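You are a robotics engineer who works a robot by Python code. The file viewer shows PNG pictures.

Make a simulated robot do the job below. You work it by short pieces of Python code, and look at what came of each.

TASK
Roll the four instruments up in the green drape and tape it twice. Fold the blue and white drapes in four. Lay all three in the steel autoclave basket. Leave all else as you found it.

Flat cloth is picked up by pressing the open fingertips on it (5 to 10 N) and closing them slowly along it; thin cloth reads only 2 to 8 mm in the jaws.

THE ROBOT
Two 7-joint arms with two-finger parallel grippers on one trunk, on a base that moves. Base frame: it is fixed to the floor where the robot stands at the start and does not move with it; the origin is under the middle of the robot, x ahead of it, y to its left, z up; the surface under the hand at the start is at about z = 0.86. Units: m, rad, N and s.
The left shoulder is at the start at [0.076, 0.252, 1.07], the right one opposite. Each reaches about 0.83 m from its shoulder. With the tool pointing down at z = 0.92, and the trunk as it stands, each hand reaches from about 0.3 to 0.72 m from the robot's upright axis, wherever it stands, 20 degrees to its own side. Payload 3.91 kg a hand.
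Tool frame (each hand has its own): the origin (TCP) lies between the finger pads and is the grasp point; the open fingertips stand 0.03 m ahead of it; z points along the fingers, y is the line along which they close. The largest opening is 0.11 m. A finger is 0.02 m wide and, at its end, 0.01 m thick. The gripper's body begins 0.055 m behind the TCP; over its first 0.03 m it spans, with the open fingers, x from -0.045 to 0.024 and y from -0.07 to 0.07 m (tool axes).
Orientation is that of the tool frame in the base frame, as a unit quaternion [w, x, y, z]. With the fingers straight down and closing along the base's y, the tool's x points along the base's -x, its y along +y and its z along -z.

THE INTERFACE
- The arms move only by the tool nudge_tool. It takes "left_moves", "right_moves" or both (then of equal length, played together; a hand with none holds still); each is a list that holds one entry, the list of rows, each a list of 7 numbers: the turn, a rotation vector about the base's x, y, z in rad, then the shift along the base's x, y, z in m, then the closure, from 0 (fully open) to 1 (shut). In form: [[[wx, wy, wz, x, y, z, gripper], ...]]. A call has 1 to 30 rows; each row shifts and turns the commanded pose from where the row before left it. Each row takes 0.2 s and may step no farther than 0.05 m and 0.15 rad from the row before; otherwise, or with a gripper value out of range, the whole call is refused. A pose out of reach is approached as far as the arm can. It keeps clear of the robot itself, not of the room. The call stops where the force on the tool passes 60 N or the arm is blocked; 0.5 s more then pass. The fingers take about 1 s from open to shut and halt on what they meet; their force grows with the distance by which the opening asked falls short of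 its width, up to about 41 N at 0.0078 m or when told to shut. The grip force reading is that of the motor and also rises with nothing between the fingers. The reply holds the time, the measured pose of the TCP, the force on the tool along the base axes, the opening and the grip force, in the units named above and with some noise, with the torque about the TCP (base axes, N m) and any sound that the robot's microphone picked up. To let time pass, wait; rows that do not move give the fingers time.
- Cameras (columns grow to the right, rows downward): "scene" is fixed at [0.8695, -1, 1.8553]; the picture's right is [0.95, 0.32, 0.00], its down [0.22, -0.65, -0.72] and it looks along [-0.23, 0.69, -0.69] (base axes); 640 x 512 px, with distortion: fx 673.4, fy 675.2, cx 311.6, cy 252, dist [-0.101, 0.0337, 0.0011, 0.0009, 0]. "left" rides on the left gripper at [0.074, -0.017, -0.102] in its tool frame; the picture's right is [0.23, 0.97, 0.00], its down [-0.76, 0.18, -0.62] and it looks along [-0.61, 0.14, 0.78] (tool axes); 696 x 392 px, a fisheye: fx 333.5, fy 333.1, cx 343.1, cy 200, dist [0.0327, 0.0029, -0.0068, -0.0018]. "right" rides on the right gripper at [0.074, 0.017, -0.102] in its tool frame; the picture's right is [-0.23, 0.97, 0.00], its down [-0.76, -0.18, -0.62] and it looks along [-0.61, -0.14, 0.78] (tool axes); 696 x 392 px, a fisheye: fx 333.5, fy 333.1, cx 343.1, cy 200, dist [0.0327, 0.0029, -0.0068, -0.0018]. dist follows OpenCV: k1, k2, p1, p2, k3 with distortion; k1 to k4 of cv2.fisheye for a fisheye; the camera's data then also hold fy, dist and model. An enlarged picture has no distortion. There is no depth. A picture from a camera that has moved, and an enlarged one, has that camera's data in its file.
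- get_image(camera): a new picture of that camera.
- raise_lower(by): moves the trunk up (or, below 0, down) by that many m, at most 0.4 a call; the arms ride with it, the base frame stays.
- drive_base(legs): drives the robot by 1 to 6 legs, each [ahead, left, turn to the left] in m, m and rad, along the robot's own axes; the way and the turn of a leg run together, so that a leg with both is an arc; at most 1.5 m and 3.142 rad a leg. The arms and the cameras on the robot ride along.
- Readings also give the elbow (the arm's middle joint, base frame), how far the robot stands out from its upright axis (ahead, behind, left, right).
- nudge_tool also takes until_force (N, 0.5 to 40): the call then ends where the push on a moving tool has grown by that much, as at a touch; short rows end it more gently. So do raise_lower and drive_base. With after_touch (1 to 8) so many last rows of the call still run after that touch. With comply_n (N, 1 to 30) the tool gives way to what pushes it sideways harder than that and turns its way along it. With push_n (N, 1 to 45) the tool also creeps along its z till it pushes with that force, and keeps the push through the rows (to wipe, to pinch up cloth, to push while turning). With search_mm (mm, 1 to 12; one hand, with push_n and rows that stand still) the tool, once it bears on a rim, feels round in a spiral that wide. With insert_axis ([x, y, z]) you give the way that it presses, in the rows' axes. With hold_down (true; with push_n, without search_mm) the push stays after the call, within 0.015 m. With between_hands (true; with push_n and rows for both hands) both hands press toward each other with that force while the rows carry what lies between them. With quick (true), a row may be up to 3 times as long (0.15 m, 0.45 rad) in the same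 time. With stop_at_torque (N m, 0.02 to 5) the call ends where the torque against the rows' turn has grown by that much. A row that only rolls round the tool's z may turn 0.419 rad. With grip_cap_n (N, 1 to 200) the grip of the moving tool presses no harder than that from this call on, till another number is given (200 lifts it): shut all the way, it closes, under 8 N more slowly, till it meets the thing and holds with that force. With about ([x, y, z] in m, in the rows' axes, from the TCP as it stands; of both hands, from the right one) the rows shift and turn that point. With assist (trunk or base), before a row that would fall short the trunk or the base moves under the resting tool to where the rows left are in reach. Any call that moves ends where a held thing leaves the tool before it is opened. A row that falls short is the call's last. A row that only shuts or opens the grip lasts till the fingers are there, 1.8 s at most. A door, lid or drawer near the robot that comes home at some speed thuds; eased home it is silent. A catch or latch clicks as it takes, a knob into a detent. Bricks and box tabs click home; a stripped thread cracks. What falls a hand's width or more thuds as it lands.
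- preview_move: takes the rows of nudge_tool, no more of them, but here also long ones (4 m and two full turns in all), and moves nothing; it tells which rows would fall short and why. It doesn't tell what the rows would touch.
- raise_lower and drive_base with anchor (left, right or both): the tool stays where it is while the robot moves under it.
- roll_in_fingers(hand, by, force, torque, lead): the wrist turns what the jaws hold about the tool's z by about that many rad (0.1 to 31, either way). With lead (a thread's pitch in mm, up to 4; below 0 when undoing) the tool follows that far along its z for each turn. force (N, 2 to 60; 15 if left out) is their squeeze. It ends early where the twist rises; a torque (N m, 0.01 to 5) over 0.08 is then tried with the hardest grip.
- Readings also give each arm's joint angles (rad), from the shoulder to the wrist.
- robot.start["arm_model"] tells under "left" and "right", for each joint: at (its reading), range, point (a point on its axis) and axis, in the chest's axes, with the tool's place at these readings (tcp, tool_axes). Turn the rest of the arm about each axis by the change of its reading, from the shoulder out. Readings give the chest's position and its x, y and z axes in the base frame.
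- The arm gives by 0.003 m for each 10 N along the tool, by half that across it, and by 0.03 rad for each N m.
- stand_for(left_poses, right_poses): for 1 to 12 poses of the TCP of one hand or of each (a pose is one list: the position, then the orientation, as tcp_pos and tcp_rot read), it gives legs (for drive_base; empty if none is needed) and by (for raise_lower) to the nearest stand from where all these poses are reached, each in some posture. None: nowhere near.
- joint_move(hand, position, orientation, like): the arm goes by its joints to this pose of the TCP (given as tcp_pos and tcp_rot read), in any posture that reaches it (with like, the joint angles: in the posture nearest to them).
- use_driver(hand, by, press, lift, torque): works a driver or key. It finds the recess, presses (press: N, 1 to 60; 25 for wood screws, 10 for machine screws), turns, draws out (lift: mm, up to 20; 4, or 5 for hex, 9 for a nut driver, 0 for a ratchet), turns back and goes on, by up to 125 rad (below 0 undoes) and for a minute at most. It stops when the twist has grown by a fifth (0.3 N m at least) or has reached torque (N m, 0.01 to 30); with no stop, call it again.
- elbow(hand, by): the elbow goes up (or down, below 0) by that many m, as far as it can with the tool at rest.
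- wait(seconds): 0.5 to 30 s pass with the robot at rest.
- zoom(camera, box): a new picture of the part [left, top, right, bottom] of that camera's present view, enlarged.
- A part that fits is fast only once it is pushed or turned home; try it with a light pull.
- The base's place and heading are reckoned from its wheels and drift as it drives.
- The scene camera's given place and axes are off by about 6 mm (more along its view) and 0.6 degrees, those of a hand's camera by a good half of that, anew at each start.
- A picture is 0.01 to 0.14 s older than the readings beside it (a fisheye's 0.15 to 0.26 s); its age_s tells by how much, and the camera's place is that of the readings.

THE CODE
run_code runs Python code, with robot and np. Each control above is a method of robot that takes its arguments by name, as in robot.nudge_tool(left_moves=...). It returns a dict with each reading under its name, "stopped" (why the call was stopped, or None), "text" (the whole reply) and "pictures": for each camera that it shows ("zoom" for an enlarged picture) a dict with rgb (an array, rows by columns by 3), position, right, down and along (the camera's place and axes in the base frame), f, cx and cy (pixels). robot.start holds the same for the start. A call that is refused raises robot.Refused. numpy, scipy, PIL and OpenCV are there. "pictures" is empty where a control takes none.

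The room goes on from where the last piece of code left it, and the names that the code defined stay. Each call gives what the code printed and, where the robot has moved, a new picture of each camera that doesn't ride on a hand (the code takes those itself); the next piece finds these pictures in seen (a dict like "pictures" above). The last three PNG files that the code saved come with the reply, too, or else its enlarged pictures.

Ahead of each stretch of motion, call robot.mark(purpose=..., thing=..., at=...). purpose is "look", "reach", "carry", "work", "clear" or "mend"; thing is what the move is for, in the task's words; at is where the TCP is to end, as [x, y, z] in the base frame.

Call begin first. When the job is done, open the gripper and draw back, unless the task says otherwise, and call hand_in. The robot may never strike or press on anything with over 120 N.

Request:
begin()

```text
The code runs in /workdir/runs/start0.
time_s: 0.0
left_tcp_pos: [0.3433, 0.1284, 1.1453]
left_tcp_rot: [-0.002, -0.001, 1.0, 0.003]
left_ft_force: [0.0, 0.0, 0.0]
left_ft_torque: [0.0, 0.0, 0.0]
left_opening: 0.11
left_grasp_force: 0.1
left_joint angles: [2.724, 0.609, -1.358, 1.998, 2.276, -1.834, 1.541]
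left_elbow: [0.3111, 0.4179, 1.238]
right_tcp_pos: [0.4879, -0.3183, 1.1171]
right_tcp_rot: [-0.004, -0.001, 1.0, 0.0]
right_ft_force: [0.0, 0.0, 0.0]
right_ft_torque: [0.0, 0.0, 0.0]
right_opening: 0.11
right_grasp_force: 0.1
right_joint angles: [0.066, 2.4, 0.721, 1.635, 2.286, -1.576, 0.557]
right_elbow: [0.2169, -0.4621, 1.2879]
trunk travel left (down, up): [-0.333, 0.181]
robot x, y, heading: [0.0009, -0.0007, 0.002]
stands out: [0.54, 0.31, 0.48, 0.54]
chest position: [0.059, -0.0001, 1.0802]
chest axes: [[0.8499, 0.0, -0.5269], [0.0, 1.0, 0.0], [0.5269, 0.0, 0.8499]]
at 0 s; pictures: scene
```

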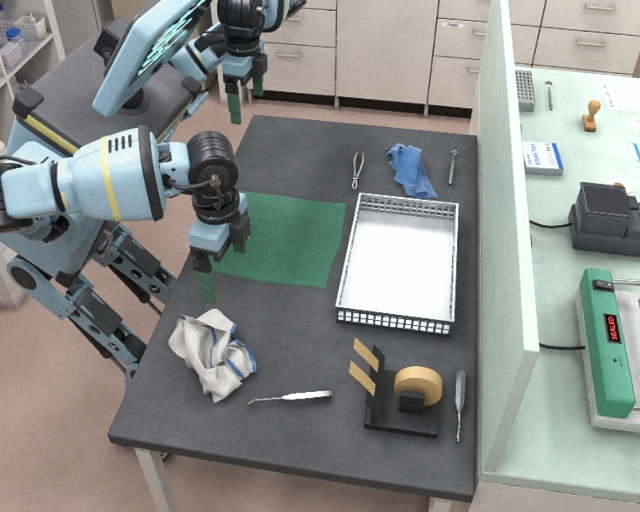

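```python
from PIL import Image
import numpy as np, cv2, json
print({k:(v if k not in('pictures','text') else '...') for k,v in robot.start.items()})
def sv(p,name):
    Image.fromarray(np.asarray(p['rgb']).astype(np.uint8)).save(name)
r=robot.zoom(camera='scene',box=[150,290,350,450]); z1=r['pictures']['zoom']; sv(z1,'z1.png')
r=robot.zoom(camera='scene',box=[320,310,500,454]); z2=r['pictures']['zoom']; sv(z2,'z2.png')
r=robot.zoom(camera='scene',box=[320,110,490,246]); z3=r['pictures']['zoom']; sv(z3,'z3.png')
print({k:v for k,v in z1.items() if k!='rgb'}, z1['rgb'].shape)
```

```text
{'stopped': None, 'text': '...', 'time_s': 0.0, 'left_tcp_pos': [0.3433, 0.1284, 1.1453], 'left_tcp_rot': [-0.002, -0.001, 1.0, 0.003], 'left_ft_force': [0.0, 0.0, 0.0], 'left_ft_torque': [0.0, 0.0, 0.0], 'left_opening': 0.11, 'left_grasp_force': 0.1, 'left_joint angles': [2.724, 0.609, -1.358, 1.998, 2.276, -1.834, 1.541], 'left_elbow': [0.3111, 0.4179, 1.238], 'right_tcp_pos': [0.4879, -0.3183, 1.1171], 'right_tcp_rot': [-0.004, -0.001, 1.0, 0.0], 'right_ft_force': [0.0, 0.0, 0.0], 'right_ft_torque': [0.0, 0.0, 0.0], 'right_opening': 0.11, 'right_grasp_force': 0.1, 'right_joint angles': [0.066, 2.4, 0.721, 1.635, 2.286, -1.576, 0.557], 'right_elbow': [0.2169, -0.4621, 1.2879], 'trunk travel left (down, up)': [-0.333, 0.181], 'robot x, y, heading': [0.0009, -0.0007, 0.002], 'stands out': [0.54, 0.31, 0.48, 0.54], 'chest position': [0.059, -0.0001, 1.0802], 'chest axes': [[0.8499, 0.0, -0.5269], [0.0, 1.0, 0.0], [0.5269, 0.0, 0.8499]], 'pictures': '...', 'arm_model': {'left': {'at': [2.72516, 0.60929, -1.35752, 1.9977, 2.27521, -1.83504, 1.54165], 'range': [[-1.15192, 2.96706], [-0.40143, 2.56563], [-2.56563, 2.56563], [0.03491, 2.51327], [-2.86234, 2.86234], [-2.00713, 2.00713], [-3.00197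, 3.00197]], 'point': [[0.02, 0.182, 0.0], [0.02, 0.252, 0.0], [0.0531, 0.3091, 0.0749], [0.1314, 0.4184, 0.2675], [0.1302, 0.3291, 0.3183], [0.1078, 0.1272, 0.367], [0.1366, 0.1276, 0.3202]], 'axis': [[0.0, -1.0, 0.0], [-0.9146, 0.0, 0.4044], [-0.3317, -0.5723, -0.75], [0.9428, -0.1736, -0.2845], [0.1076, 0.9665, -0.2331], [-0.8509, -0.0317, -0.5244], [-0.5244, -0.0066, 0.8514]], 'slides': [False, False, False, False, False, False, False], 'tcp': [0.2074, 0.1284, 0.2052], 'tool_axes': [[-0.8514, -0.0026, -0.5245], [-0.0057, 1.0, 0.0042], [0.5244, 0.0066, -0.8514]]}, 'right': {'at': [0.06685, 2.40035, 0.72169, 1.63625, 2.28708, -1.57673, 0.55676], 'range': [[-1.15192, 2.96706], [-0.40143, 2.56563], [-2.56563, 2.56563], [0.03491, 2.51327], [-2.86234, 2.86234], [-2.00713, 2.00713], [-3.00197, 3.00197]], 'point': [[0.02, -0.182, 0.0], [0.02, -0.252, 0.0], [0.0151, -0.3194, 0.0735], [0.0252, -0.4621, 0.2598], [0.096, -0.4292, 0.3266], [0.2466, -0.3184, 0.4198], [0.2752, -0.3184, 0.3728]], 'axis': [[0.0, -1.0, 0.0], [-0.9978, 0.0, -0.0667], [-0.0492, -0.6753, 0.7359], [-0.6929, 0.5537, 0.4617], [0.721, 0.5303, 0.446], [0.4534, -0.8478, 0.2751], [0.5197, 0.0008, -0.8544]], 'slides': [False, False, False, False, False, False, False], 'tcp': [0.3454, -0.3183, 0.2575], 'tool_axes': [[-0.8544, -0.0023, -0.5197], [-0.0023, 1.0, -0.0005], [0.5197, 0.0008, -0.8544]]}}}
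{'position': array([ 0.8695, -1.    ,  1.8553]), 'right': array([0.9487, 0.3162, 0.    ]), 'down': array([ 0.218 , -0.6542, -0.7242]), 'along': array([-0.229 ,  0.6871, -0.6895]), 'f': 2124.7, 'cx': 517.7, 'cy': -119.6, 'age_s': 0.044} (512, 640, 3)
at 0 s; pictures: z1.png, z2.png, z3.png
```

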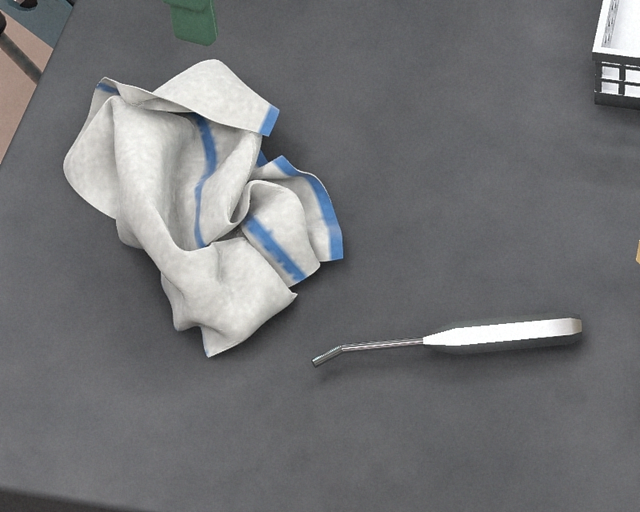

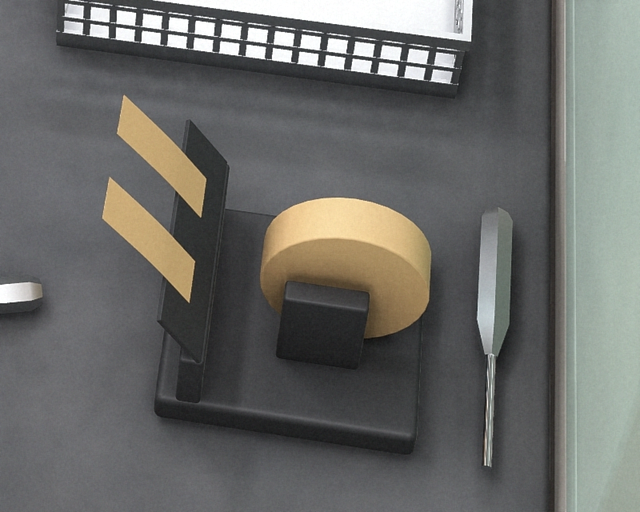

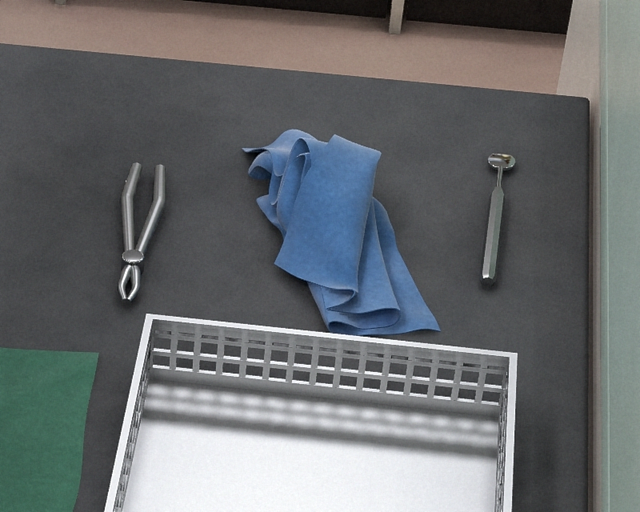

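```python
from scipy.spatial.transform import Rotation as Rot
def ray(p,u,v):
    d=p.get('dist'); 
    fx=p['f']; fy=p.get('fy',fx)
    K=np.array([[fx,0,p['cx']],[0,fy,p['cy']],[0,0,1.]])
    pt=np.array([[[u,v]]],float)
    if d is None: x,y=(u-p['cx'])/fx,(v-p['cy'])/fy
    elif p.get('model')=='fisheye' or len(d)==4: x,y=cv2.fisheye.undistortPoints(pt,K,np.array(d,float))[0,0]
    else: x,y=cv2.undistortPoints(pt,K,np.array(d,float))[0,0]
    r=np.array(p['right'])*x+np.array(p['down'])*y+np.array(p['along'])
    return np.array(p['position']),r/np.linalg.norm(r)
def hit(p,u,v,z=0.86):
    o,d=ray(p,u,v); return o+d*(z-o[2])/d[2]
def proj(p,P):
    P=np.atleast_2d(np.array(P,float))-np.array(p['position'])
    c=np.stack([P@np.array(p['right']),P@np.array(p['down']),P@np.array(p['along'])],1)
    d=p.get('dist'); fx=p['f']; fy=p.get('fy',fx)
    K=np.array([[fx,0,p['cx']],[0,fy,p['cy']],[0,0,1.]])
    if d is None: return np.stack([c[:,0]/c[:,2]*fx+p['cx'],c[:,1]/c[:,2]*fy+p['cy']],1)
    if len(d)==4:
        rr=np.hypot(c[:,0],c[:,1]); th=np.arctan2(rr,c[:,2])
        td=th*(1+d[0]*th**2+d[1]*th**4+d[2]*th**6+d[3]*th**8)
        s=td/np.maximum(rr,1e-9)
        return np.stack([c[:,0]*s*fx+p['cx'],c[:,1]*s*fy+p['cy']],1)
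    x=c[:,0]/c[:,2];y=c[:,1]/c[:,2];r2=x*x+y*y
    k=1+d[0]*r2+d[1]*r2**2+d[4]*r2**3
    xd=x*k+2*d[2]*x*y+d[3]*(r2+2*x*x); yd=y*k+d[2]*(r2+2*y*y)+2*d[3]*x*y
    return np.stack([xd*fx+p['cx'],yd*fy+p['cy']],1)
def tri(obs):
    A=np.zeros((3,3));b=np.zeros(3);R=[]
    for p,u,v in obs:
        o,d=ray(p,u,v);M=np.eye(3)-np.outer(d,d);A+=M;b+=M@o;R.append((o,M))
    X=np.linalg.solve(A,b)
    return X,[float(np.linalg.norm(M@(X-o))) for o,M in R]
def ortho(p,x0,x1,y0,y1,z=0.86,res=0.001,name=None,grid=0.05):
    # top view: up = +x, left = +y
    xs=np.arange(x1,x0,-res); ys=np.arange(y1,y0,-res)
    X,Y=np.meshgrid(xs,ys,indexing='ij')
    uv=proj(p,np.stack([X.ravel(),Y.ravel(),np.full(X.size,z)],1)).reshape(X.shape+(2,)).astype(np.float32)
    im=cv2.remap(np.asarray(p['rgb']).astype(np.uint8),uv[...,0],uv[...,1],cv2.INTER_CUBIC)
    im=np.ascontiguousarray(im)
    if grid:
        ov=im.copy()
        for x in np.arange(np.ceil(x0/grid)*grid,x1,grid):
            r=int(round((x1-x)/res)); cv2.line(ov,(0,r),(im.shape[1],r),(255,255,0),1)
        for y in np.arange(np.ceil(y0/grid)*grid,y1,grid):
            c=int(round((y1-y)/res)); cv2.line(ov,(c,0),(c,im.shape[0]),(255,255,0),1)
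        im=cv2.addWeighted(ov,0.25,im,0.75,0)
        for x in np.arange(np.ceil(x0/grid)*grid,x1,grid):
            r=int(round((x1-x)/res)); cv2.putText(im,'%.2f'%x,(0,r-2),0,0.35,(255,255,0),1)
        for y in np.arange(np.ceil(y0/grid)*grid,y1,grid):
            c=int(round((y1-y)/res)); cv2.putText(im,'%.2f'%y,(c-14,10),0,0.33,(255,255,0),1)
    if name: Image.fromarray(im).save(name)
    return im
def img(c): return robot.get_image(camera=c)['pictures'][c]
def zm(c,box): return robot.zoom(camera=c,box=[int(b) for b in box])['pictures']['zoom']
S0=img('scene'); L0=img('left'); R0=img('right')
print({k:v for k,v in L0.items() if k!='rgb'})
print({k:v for k,v in S0.items() if k!='rgb'})
sv(L0,'l.png'); sv(R0,'r.png')
ortho(S0,0.2,1.0,-0.65,0.65,res=0.00125,name='o.png');
```

```text
{'position': array([0.2698, 0.1094, 1.2472]), 'right': array([-0.2279,  0.9736,  0.0061]), 'down': array([0.763 , 0.1748, 0.6223]), 'along': array([ 0.6049,  0.1464, -0.7827]), 'f': 333.5, 'cx': 343.1, 'cy': 200.0, 'fy': 333.1, 'dist': array([ 0.0327,  0.0029, -0.0068, -0.0018]), 'model': 'fisheye', 'age_s': 0.24}
{'position': array([ 0.8695, -1.    ,  1.8553]), 'right': array([0.9487, 0.3162, 0.    ]), 'down': array([ 0.218 , -0.6542, -0.7242]), 'along': array([-0.229 ,  0.6871, -0.6895]), 'f': 673.4, 'cx': 311.6, 'cy': 252.0, 'fy': 675.2, 'dist': array([-0.101 ,  0.0337,  0.0011,  0.0009,  0.    ]), 'model': 'radial', 'age_s': 0.044}
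at 0 s; pictures: l.png, r.png, o.png
```

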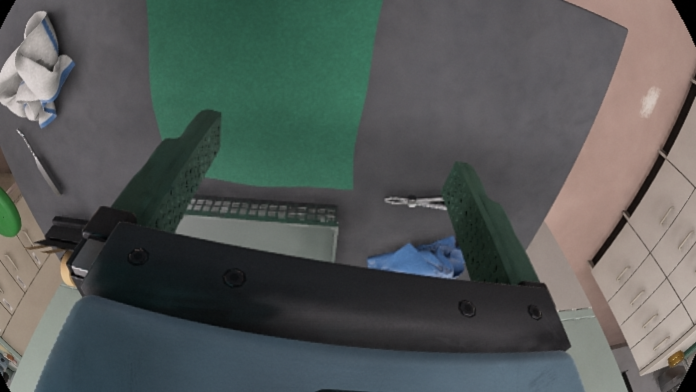

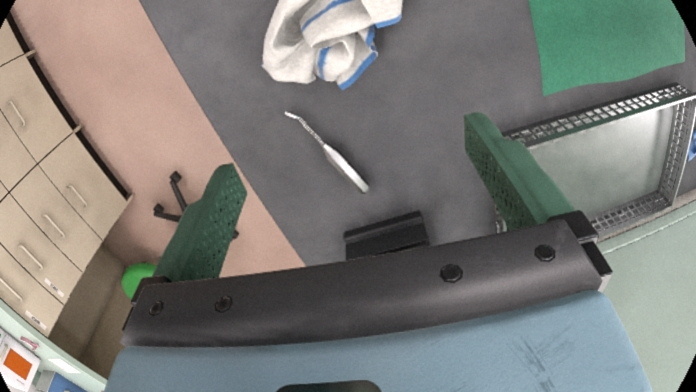

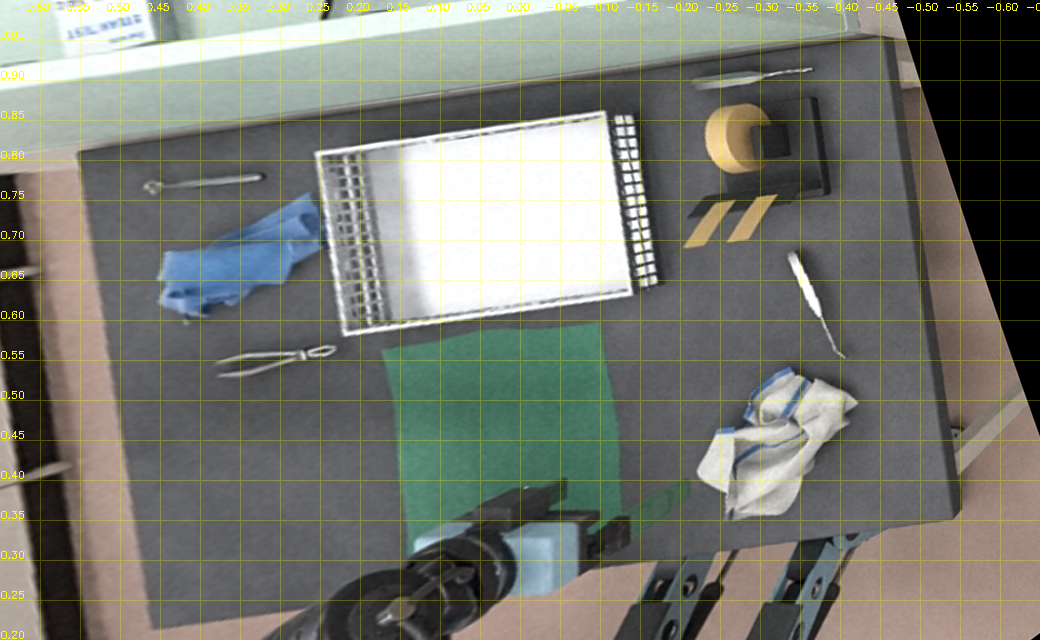

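```python
ortho(L0,0.15,0.95,-0.5,0.6,res=0.00125,name='ol.png');
ortho(R0,0.15,0.95,-0.6,0.5,res=0.00125,name='or.png');
z4=zm('scene',[190,170,360,306]); sv(z4,'z4.png')
```

```text
at 0 s; pictures: ol.png, or.png, z4.png
```

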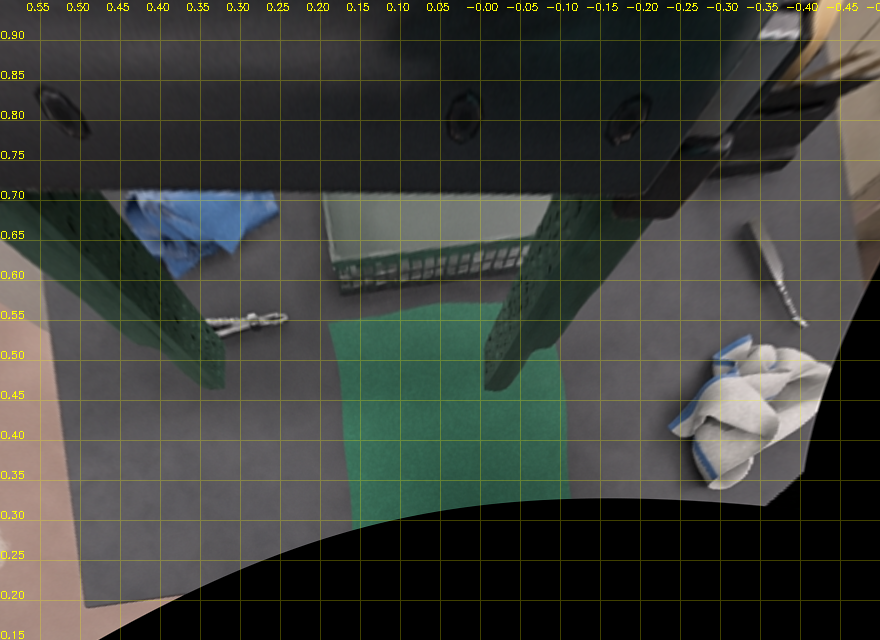

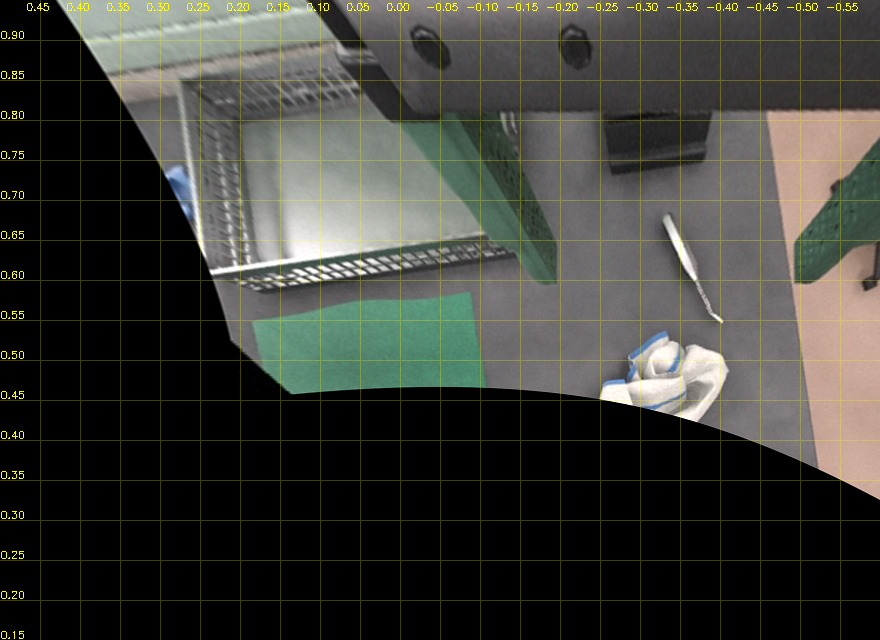

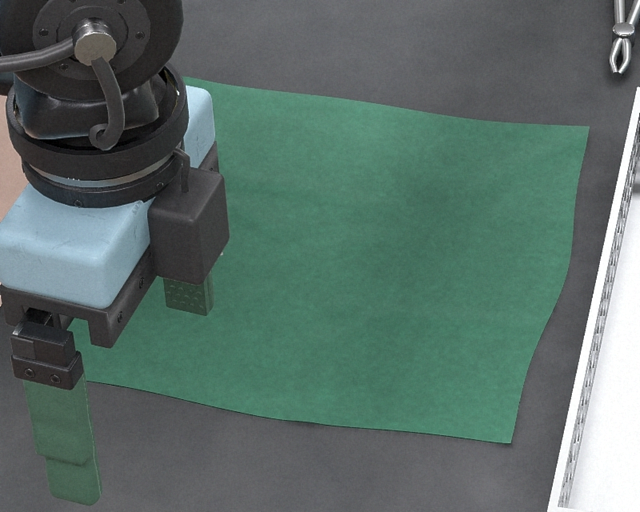

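```python
zl1=zm('left',[0,110,180,300]); sv(zl1,'a.png')
zr1=zm('right',[270,90,450,280]); sv(zr1,'b.png')
zl2=zm('left',[350,170,490,290]); sv(zl2,'c.png')
print(zl1['rgb'].shape)
```

```text
(696, 696, 3)
at 0 s; pictures: a.png, b.png, c.png
```

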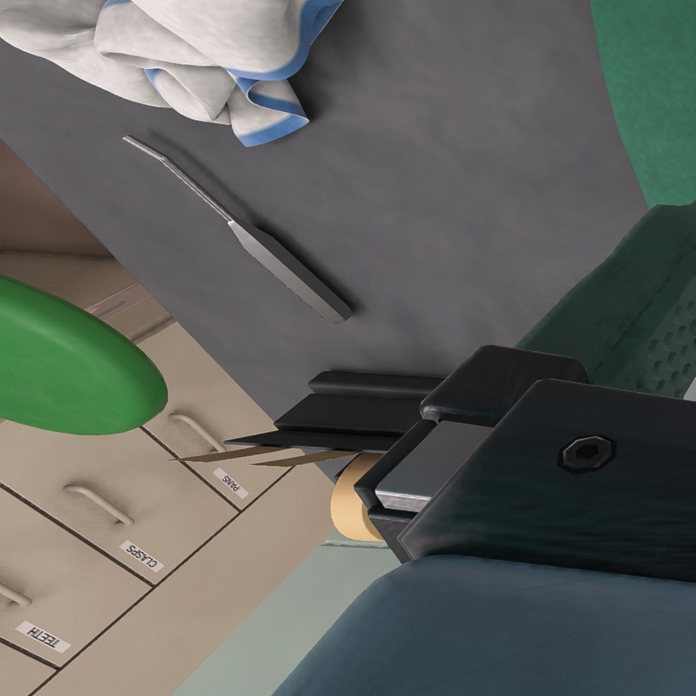

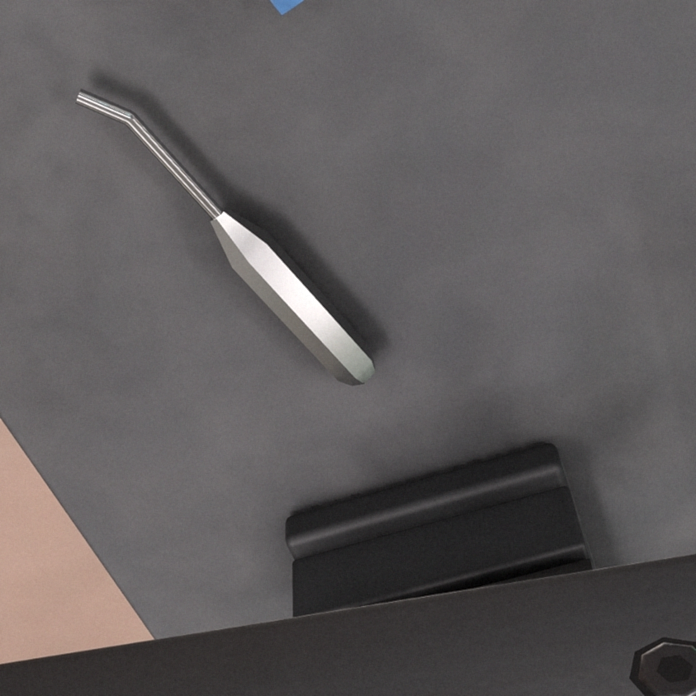

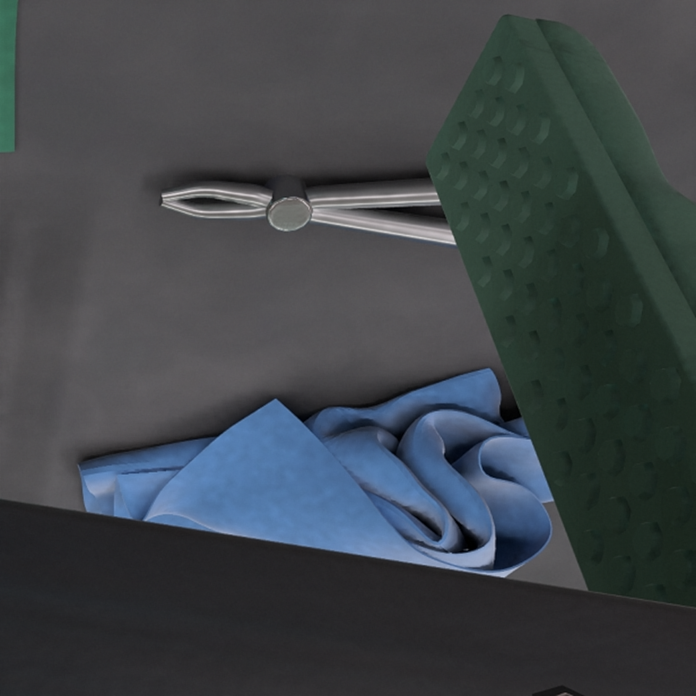

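```python
from scipy.optimize import least_squares
def tag(p,cam,st=None):
    p['cam']=cam
    if cam!='scene':
        st=st or robot.start
        q=st[cam+'_tcp_rot']; p['Rt']=Rot.from_quat([q[1],q[2],q[3],q[0]]).as_matrix()
    return p
for p in (S0,z1,z2,z3,z4): tag(p,'scene')
for p in (L0,zl1,zl2): tag(p,'left')
for p in (R0,zr1): tag(p,'right')
CAL={'scene':np.zeros(6),'left':np.zeros(6),'right':np.zeros(6)}
def cor(p,cal=None):
    c=(cal or CAL)[p['cam']]; q=dict(p)
    if p['cam']=='scene': w,t=c[:3],c[3:]
    else: w,t=p['Rt']@c[:3],p['Rt']@c[3:]
    M=Rot.from_rotvec(w).as_matrix()
    for k in('right','down','along'): q[k]=M@np.array(p[k])
    q['position']=np.array(p['position'])+t
    return q
zr2=tag(zm('right',[520,0,696,176]),'right'); zl3=tag(zm('left',[500,0,660,160]),'left')
z5=tag(zm('scene',[230,90,380,210]),'scene')
sv(zr2,'a.png'); sv(zl3,'b.png'); sv(z5,'c.png')
for o in [[(z1,314,362),(zr1,79,97),(zl1,124,138)],[(z1,424,341),(zr1,219,216),(zl1,232,223)],[(z4,512,443),(R0,543,94)],[(z4,589,127),(L0,353,189),(R0,683,62)],[(z3,133,256),(zl2,290,213)],[(z3,275,263),(zl2,275,399)]]:
    X,e=tri(o); print(X.round(4),np.round(e,4))
```

```text
[ 0.5493 -0.4056  0.8576] [0.0038 0.0033 0.0061]
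[ 0.6029 -0.3727  0.8573] [0.003  0.0039 0.0052]
[ 0.5936 -0.0746  0.8357] [0.0018 0.0018]
[0.5569 0.1951 0.845 ] [0.0039 0.0008 0.0044]
[0.5556 0.2883 0.8519] [0.002 0.002]
[0.6449 0.3167 0.8475] [0.0022 0.0022]
at 0 s; pictures: a.png, b.png, c.png
```

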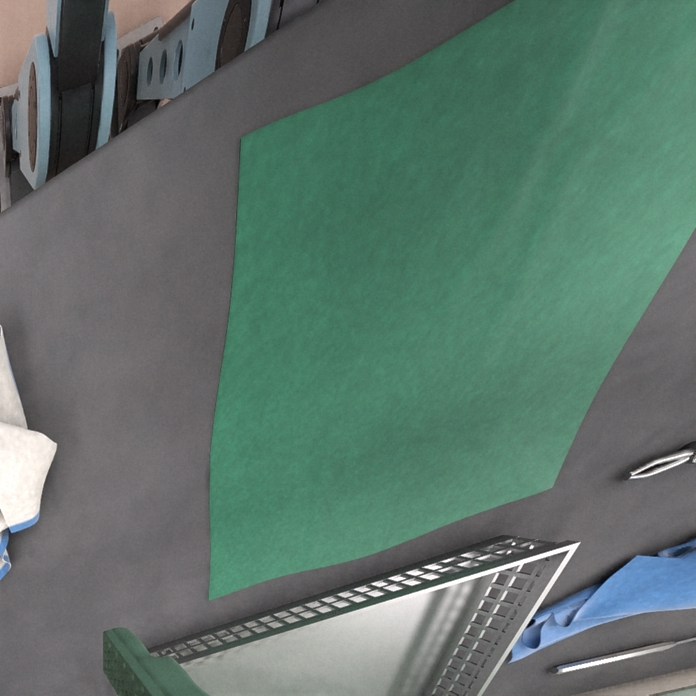

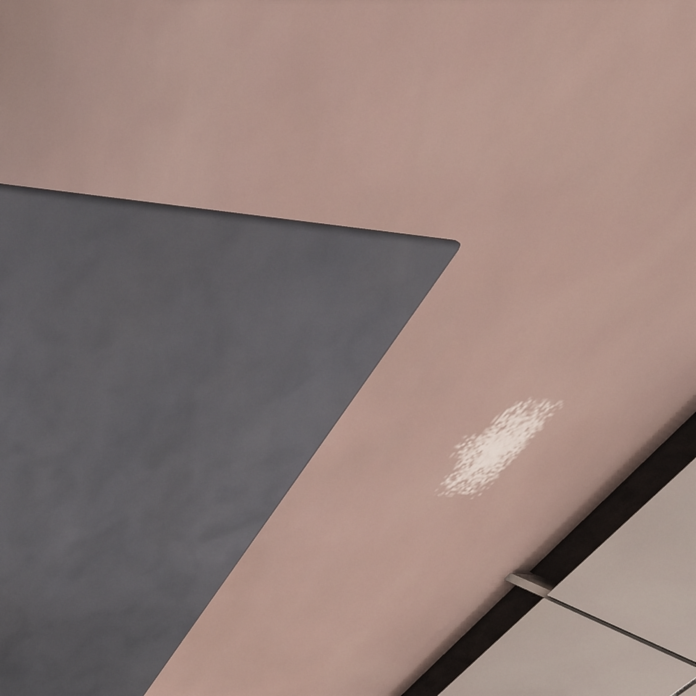

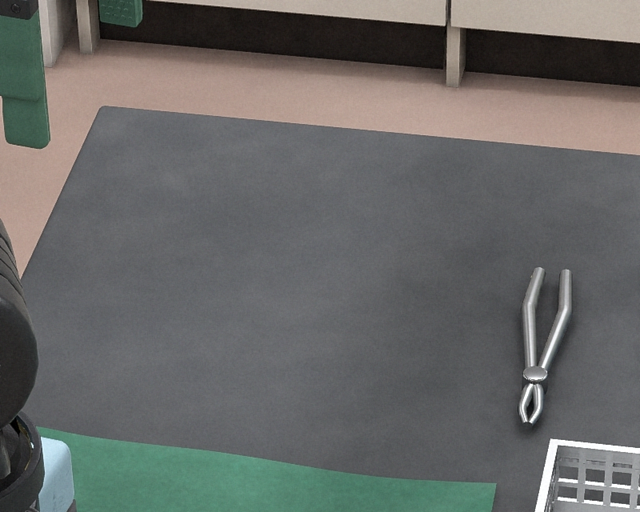

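```python
TR=[ # (obs, z constraint: 'T' on table / None)
([(z1,314,362),(zr1,79,97),(zl1,124,138)],None),
([(z1,342,348),(zr1,132,119),(zl1,163,159)],None),
([(z1,424,341),(zr1,219,216),(zl1,232,223)],None),
([(z4,512,443),(zr2,209,599)],'T'),
([(z4,589,127),(zl2,14,151),(zr2,553,488)],'T'),
([(z3,133,256),(zl2,290,213)],None),
([(z3,127,299),(zl2,161,201),(zr2,631,476)],None),
([(z3,275,263),(zl2,275,399),(zr2,637,555)],None),
([(z5,101,106),(zl3,461,242)],'T'),
([(z3,146,314),(zr2,580,542)],None),
([(z3,488,279),(zr2,556,669)],None),
([(z1,343,258),(zl1,245,146)],None),
]
KN=[(z4,78,501,[0.4879,-0.3833,1.0871]),(z4,186,313,[0.4879,-0.2633,1.0871]),(z5,26,146,[0.3433,0.0634,1.1153]),(z5,118,25,[0.3433,0.1834,1.1153])]
ZT=0.85; ZTprior=(0.855,0.02)
def bundle():
    global CAL,ZT
    X0=np.array([tri(o)[0] for o,_ in TR])
    def un(x): return {'scene':x[:6],'left':x[6:12],'right':x[12:18]},x[18],x[19:].reshape(-1,3)
    def f(x):
        cal,zt,X=un(x); r=[]
        r+=list(cal['scene'][:3]/0.008)+list(cal['scene'][3:]/0.006)
        for h in('left','right'): r+=list(cal[h][:3]/0.005)+list(cal[h][3:]/0.004)
        r.append((zt-ZTprior[0])/ZTprior[1])
        for (o,c),P in zip(TR,X):
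            for p,u,v in o:
                oo,d=ray(cor(p,cal),u,v); e=(P-oo)-d*((P-oo)@d); r+=list(e/0.0012)
            if c=='T': r.append((P[2]-zt-0.001)/0.001)
        for p,u,v,P in KN:
            oo,d=ray(cor(p,cal),u,v); P=np.array(P); e=(P-oo)-d*((P-oo)@d); r+=list(e/0.003)
        return np.array(r)
    s=least_squares(f,np.r_[np.zeros(18),0.85,X0.ravel()],loss='soft_l1')
    CAL,ZT,X=un(s.x)
    print('cost',s.cost,'ZT',ZT); 
    for k in CAL: print(k,CAL[k].round(4))
    for (o,c),P in zip(TR,X): print(P.round(4),np.round(tri([(cor(p),u,v) for p,u,v in o])[1],4))
    for p,u,v,P in KN: print(proj(cor(p),P).round(1),u,v)
bundle()
ortho(cor(S0),0.2,1.0,-0.65,0.65,z=ZT,res=0.00125,name='o.png');
```

```text
cost 5.300532428859501 ZT 0.8568668892387441
scene [ 0.005   0.0142  0.0002  0.0014 -0.0001 -0.0003]
left [ 0.0034 -0.0012 -0.0023  0.0011  0.0002 -0.0001]
right [-0.0021 -0.0002  0.0045  0.0056 -0.0019 -0.0019]
[ 0.5412 -0.4021  0.8669] [0.0001 0.0003 0.0002]
[ 0.5525 -0.3881  0.866 ] [0.0004 0.0006 0.0003]
[ 0.5942 -0.3697  0.8662] [0.0007 0.0001 0.0006]
[ 0.5835 -0.0848  0.8577] [0.0006 0.0006]
[0.5479 0.1915 0.8582] [0.0006 0.0003 0.0008]
[0.5441 0.2819 0.8689] [0.0001 0.0001]
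[0.5515 0.2413 0.8652] [0.0003 0.0002 0.0003]
[0.6323 0.3111 0.8619] [0.0005 0.0003 0.0004]
[0.1887 0.4931 0.8578] [0.0004 0.0004]
[0.5804 0.1778 0.9073] [0.0001 0.0001]
[0.7679 0.3373 0.861 ] [0.0003 0.0003]
[ 0.5299 -0.3317  0.8666] [0.0001 0.0001]
[[ 72.7 503.1]] 78 501
[[186.4 313.5]] 186 313
[[ 24.8 144.5]] 26 146
[[118.   22.1]] 118 25
at 0 s; pictures: o.png
```

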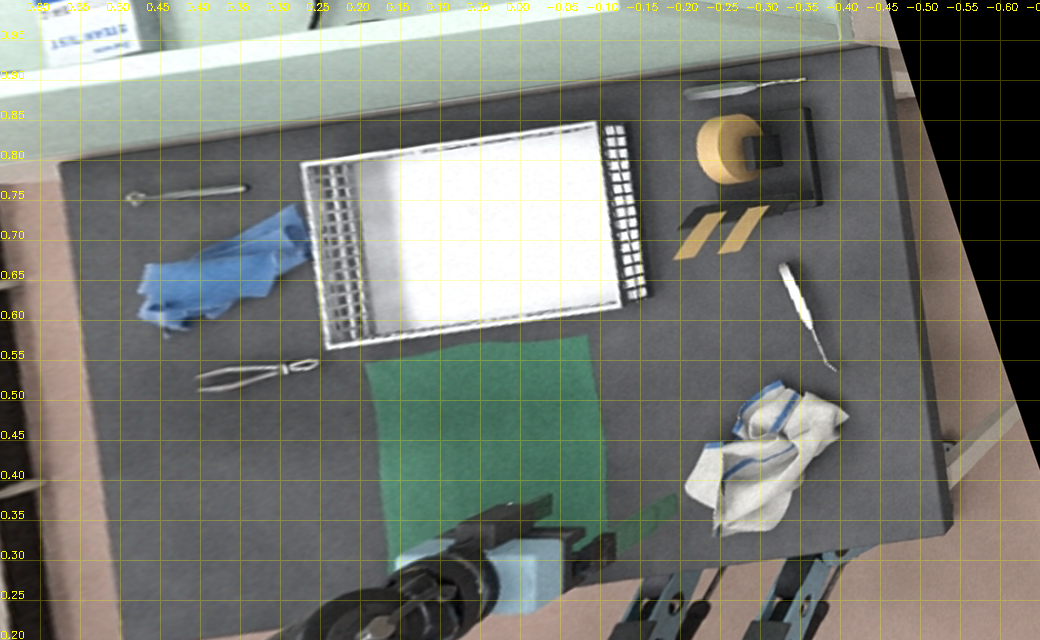

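```python
np.set_printoptions(precision=4,suppress=True,linewidth=160)
H=lambda p,u,v,dz=0: hit(cor(p),u,v,ZT+dz)
T3=lambda *o: tri([(cor(p),u,v) for p,u,v in o])
print('table',H(S0,109,436),H(S0,473,493),H(S0,477,136),H(S0,253,115))
print('green',H(zr2,241,137),H(zr2,209,599),H(zr2,553,488),H(zr2,223,370),H(zr2,380,549))
print('green left edge',H(L0,383,2),H(L0,365,100),H(z4,190,78))
print('elev1',H(z1,581,327,.008),H(z1,424,341,.008),H(z1,314,362,.008))
print('elev2',H(z2,497,211,.008),H(z2,491,355,.008),H(z2,487,467,.008), 'w',H(z2,479,280,.008),H(z2,511,280,.008))
print('mirror',H(z3,488,279,.004),H(z3,498,190,.004),H(z3,502,160,.006),'w',H(z3,485,245,.004),H(z3,500,245,.004))
print('forceps',H(z5,528,421,.006),H(z5,535,374,.012),H(z5,539,269,.006),H(z5,567,271,.006),H(z5,528,308,.006),H(z5,566,312,.006))
print('basket top',H(z3,146,314,.05),H(z3,517,353,.05),H(S0,336,306,.05),H(S0,454,322,.05))
print('disp base',H(z2,155,412,0),H(z2,413,452,0),H(zr1,288,518,0),H(zr1,553,443,0))
print('wall foot',H(z2,562,20),H(z2,566,490), H(S0,481,140),H(S0,478,470))
print('tape', T3((z2,104,218),(zl1,170,460)), T3((z2,118,134),(zl1,251,464)),T3((z2,160,321),(zl1,224,442)))
z6=tag(zm('scene',[335,325,405,405]),'scene'); sv(z6,'a.png')
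zl4=tag(zm('left',[25,205,95,275]),'left'); sv(zl4,'b.png')
z7=tag(zm('scene',[400,340,500,460]),'scene'); sv(z7,'c.png')
```

```text
table [ 0.3368 -0.5316  0.8569] [ 0.9419 -0.442   0.8569] [0.7996 0.5743 0.8569] [0.1882 0.4908 0.8569]
green [ 0.3024 -0.1169  0.8569] [ 0.5831 -0.0849  0.8569] [0.5493 0.1946 0.8569] [ 0.4022 -0.1069  0.8569] [0.57   0.0691 0.8569]
green left edge [0.2896 0.1606 0.8569] [0.4107 0.172  0.8569] [0.2886 0.1632 0.8569]
elev1 [ 0.6734 -0.3336  0.8649] [ 0.5933 -0.3693  0.8649] [ 0.5405 -0.4009  0.8649]
elev2 [ 0.8826 -0.2129  0.8649] [ 0.8939 -0.3007  0.8649] [ 0.9022 -0.3629  0.8649] w [ 0.881  -0.2585  0.8649] [ 0.8963 -0.2535  0.8649]
mirror [0.7678 0.338  0.8609] [0.7571 0.4387 0.8609] [0.754  0.4718 0.8629] w [0.7596 0.3741 0.8609] [0.769  0.3771 0.8609]
forceps [0.5503 0.2455 0.8629] [0.544  0.2815 0.8689] [0.5158 0.3916 0.8629] [0.5325 0.3947 0.8629] [0.5204 0.3508 0.8629] [0.543  0.3537 0.8629]
basket top [0.5802 0.1784 0.9069] [0.8016 0.209  0.9069] [ 0.6307 -0.1692  0.9069] [ 0.8514 -0.1408  0.9069]
disp base [ 0.7448 -0.3776  0.8569] [ 0.8676 -0.3606  0.8569] [ 0.7492 -0.3812  0.8569] [ 0.733  -0.2648  0.8569]
wall foot [ 0.896  -0.0631  0.8569] [ 0.9397 -0.3584  0.8569] [0.8125 0.5584 0.8569] [ 0.9432 -0.3994  0.8569]
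tape (array([ 0.7109, -0.3625,  0.9781]), [0.0005127509132899969, 0.0005127509132897454]) (array([ 0.7037, -0.3133,  0.9779]), [0.00040867539912003325, 0.0004086753991200992]) (array([ 0.7441, -0.3819,  0.9382]), [0.0008163298515335601, 0.0008163298515336825])
at 0 s; pictures: a.png, b.png, c.png
```

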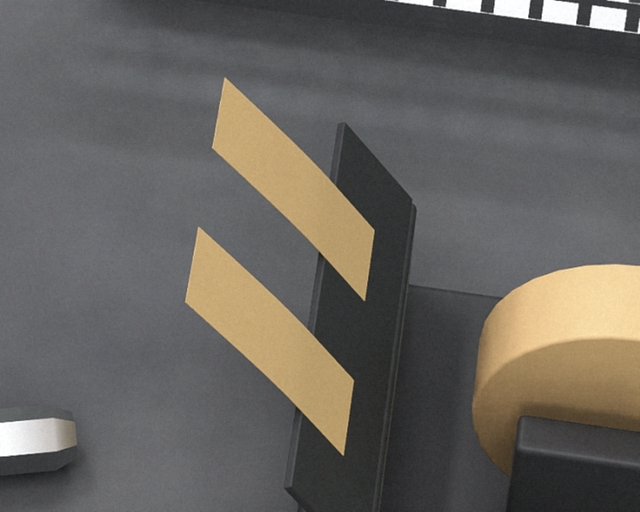

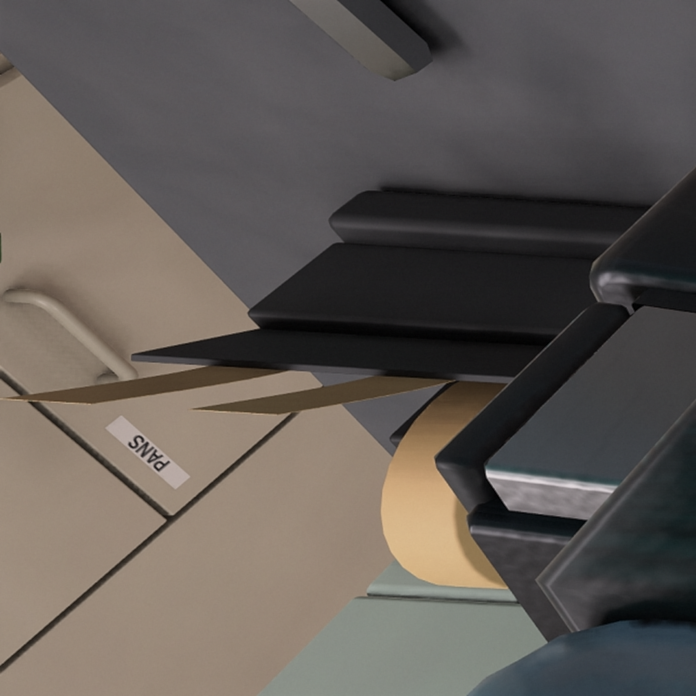

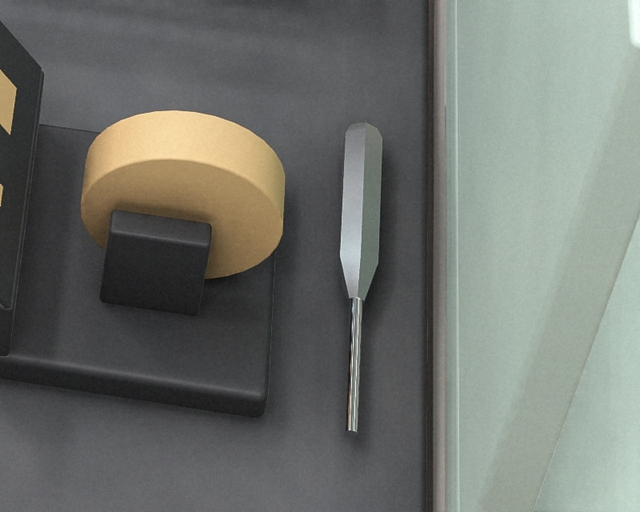

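```python
TH=np.radians(8.3); RZ=Rot.from_euler('z',TH).as_matrix()
def B(u,v,h=0.): return RZ@np.array([u,v,0])+np.array([0,0,ZT+h])
def U(P): 
    q=RZ.T@np.array(P,float); q[2]-=ZT; return q
def Q(R):
    q=Rot.from_matrix(R).as_quat(); return [float(q[3]),float(q[0]),float(q[1]),float(q[2])]
def QR(q): return Rot.from_quat([q[1],q[2],q[3],q[0]]).as_matrix()
R0d=np.diag([-1.,1,-1])
def ori(yaw=0,lu=0,lv=0):
    # yaw about z (deg, table frame), then fingers lean toward +u by lu, toward +v by lv
    return RZ@Rot.from_euler('y',-lu,degrees=True).as_matrix()@Rot.from_euler('x',lv,degrees=True).as_matrix()@Rot.from_euler('z',yaw,degrees=True).as_matrix()@R0d
def plane(p,u,v,n,P0):
    o,d=ray(cor(p),u,v); n=np.array(n); return o+d*((np.array(P0)-o)@n)/(d@n)
# gripper body in tool frame from left cam
Rl=QR(robot.start['left_tcp_rot']); Pl=np.array(robot.start['left_tcp_pos'])
for uv in [(120,223),(545,286),(83,297),(569,349)]:
    X=plane(L0,*uv,Rl[:,0],Pl+Rl[:,0]*0.024); print('rail',Rl.T@(X-Pl))
ud=RZ[:,0]
for uv in [(484,470),(525,348),(497,2),(481,140)]:
    print('wall',[U(plane(S0,*uv,ud,B(uu,0))) for uu in (0.875,0.885,0.895)])
for name,hand,P,R in [('elev2','right',B(.836,-.375,.034),ori(90,15)),('elev2b','right',B(.836,-.375,.034),ori(-90,15)),('mirror','left',B(.81,.265,.03),ori(90,15)),('mirrorb','left',B(.81,.265,.03),ori(-90,15)),('tape','right',B(.65,-.43,.11),ori(90,45)),('basket','left',B(.71,0,.04),ori(0,0))]:
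    r=robot.stand_for(**{hand+'_poses':[list(map(float,P))+Q(R)]}); print(name,r['text'])
z8=tag(zm('scene',[0,130,260,338]),'scene'); sv(z8,'a.png')
z9=tag(zm('scene',[0,240,260,448]),'scene'); sv(z9,'b.png')
z10=tag(zm('scene',[400,320,640,512]),'scene'); sv(z10,'c.png')
```

```text
rail [ 0.024  -0.0544 -0.0579]
rail [ 0.024   0.0479 -0.0566]
rail [ 0.024  -0.0529 -0.0769]
rail [ 0.024   0.0469 -0.0755]
wall [array([ 0.875 , -0.5661,  0.0618]), array([ 0.885 , -0.5312,  0.0024]), array([ 0.895 , -0.4964, -0.057 ])]
wall [array([ 0.875 , -0.5669,  0.3574]), array([ 0.885 , -0.5321,  0.3167]), array([ 0.895 , -0.4973,  0.276 ])]
wall [array([0.875 , 0.5342, 0.3372]), array([0.885 , 0.6388, 0.2953]), array([0.895 , 0.7435, 0.2533])]
wall [array([0.875 , 0.3463, 0.0573]), array([ 0.885 ,  0.4391, -0.0024]), array([ 0.895 ,  0.5318, -0.0621])]
elev2 legs: [[0.15, -0.075, 0.0], [0.0, 0.0, 0.524]]
by: 0.1
elev2b legs: [[0.15, -0.075, 0.0], [0.0, 0.0, 0.524]]
by: 0.1
mirror legs: [[0.15, 0.0, 0.0]]
by: 0.0
mirrorb legs: [[0.15, 0.0, 0.0]]
by: 0.0
tape legs: []
by: 0.0
basket legs: [[0.15, 0.0, 0.0]]
by: 0.0
at 0 s; pictures: scene, a.png, b.png, c.png
```

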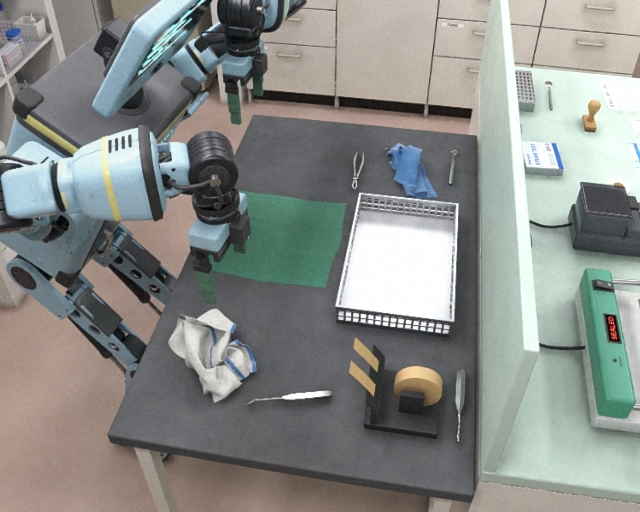

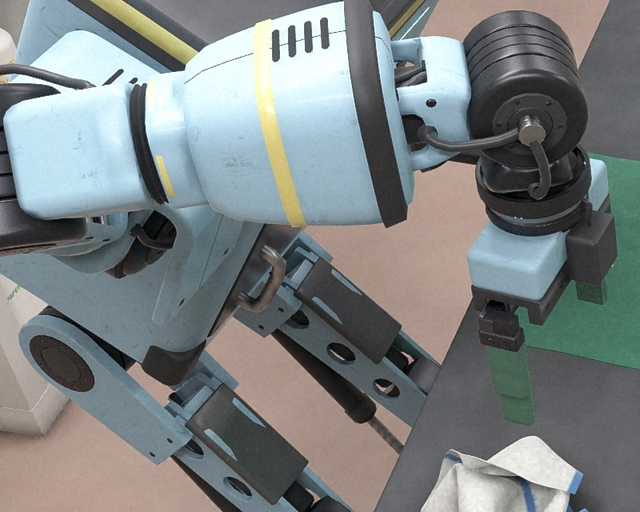

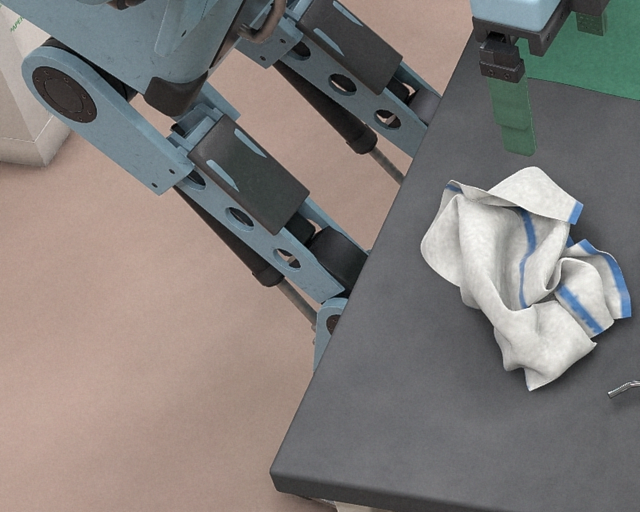

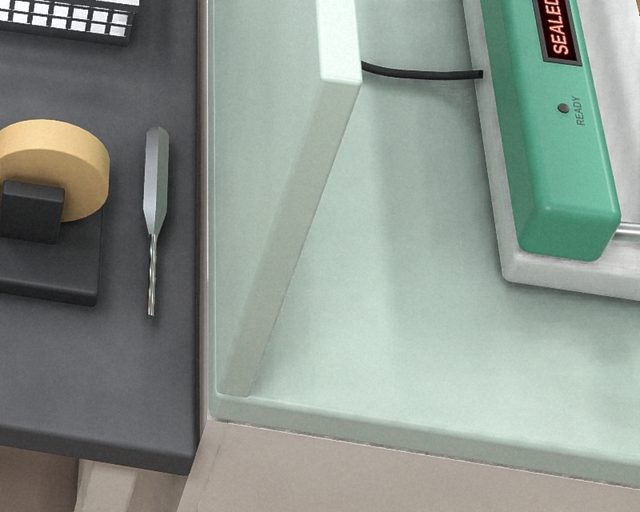

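```python
zr3=tag(zm('right',[590,190,696,296]),'right'); sv(zr3,'a.png')
zl5=tag(zm('left',[540,240,660,360]),'left'); sv(zl5,'b.png')
yd=np.array([0,1,0.])
for nm,p,uv,y in [('handle',z8,(275,270),0),('chest low corner',z8,(175,380),-0.14),('chest low corner',z8,(208,335),-0.12),('hip',z8,(60,362),-0.17),('thighplate top',z8,(188,432),-0.16),('thigh plate low',z9,(275,232),-0.16),('knee',z9,(335,325),-0.17)]:
    print(nm,plane(p,*uv,yd,[0,y,0]))
```

```text
handle [-0.0042  0.      0.7584]
chest low corner [-0.0418 -0.14    0.7222]
chest low corner [-0.0011 -0.12    0.7777]
hip [-0.1462 -0.17    0.7441]
thighplate top [-0.029  -0.16    0.6714]
thigh plate low [ 0.0485 -0.16    0.5924]
knee [ 0.0962 -0.17    0.4677]
at 0 s; pictures: a.png, b.png
```

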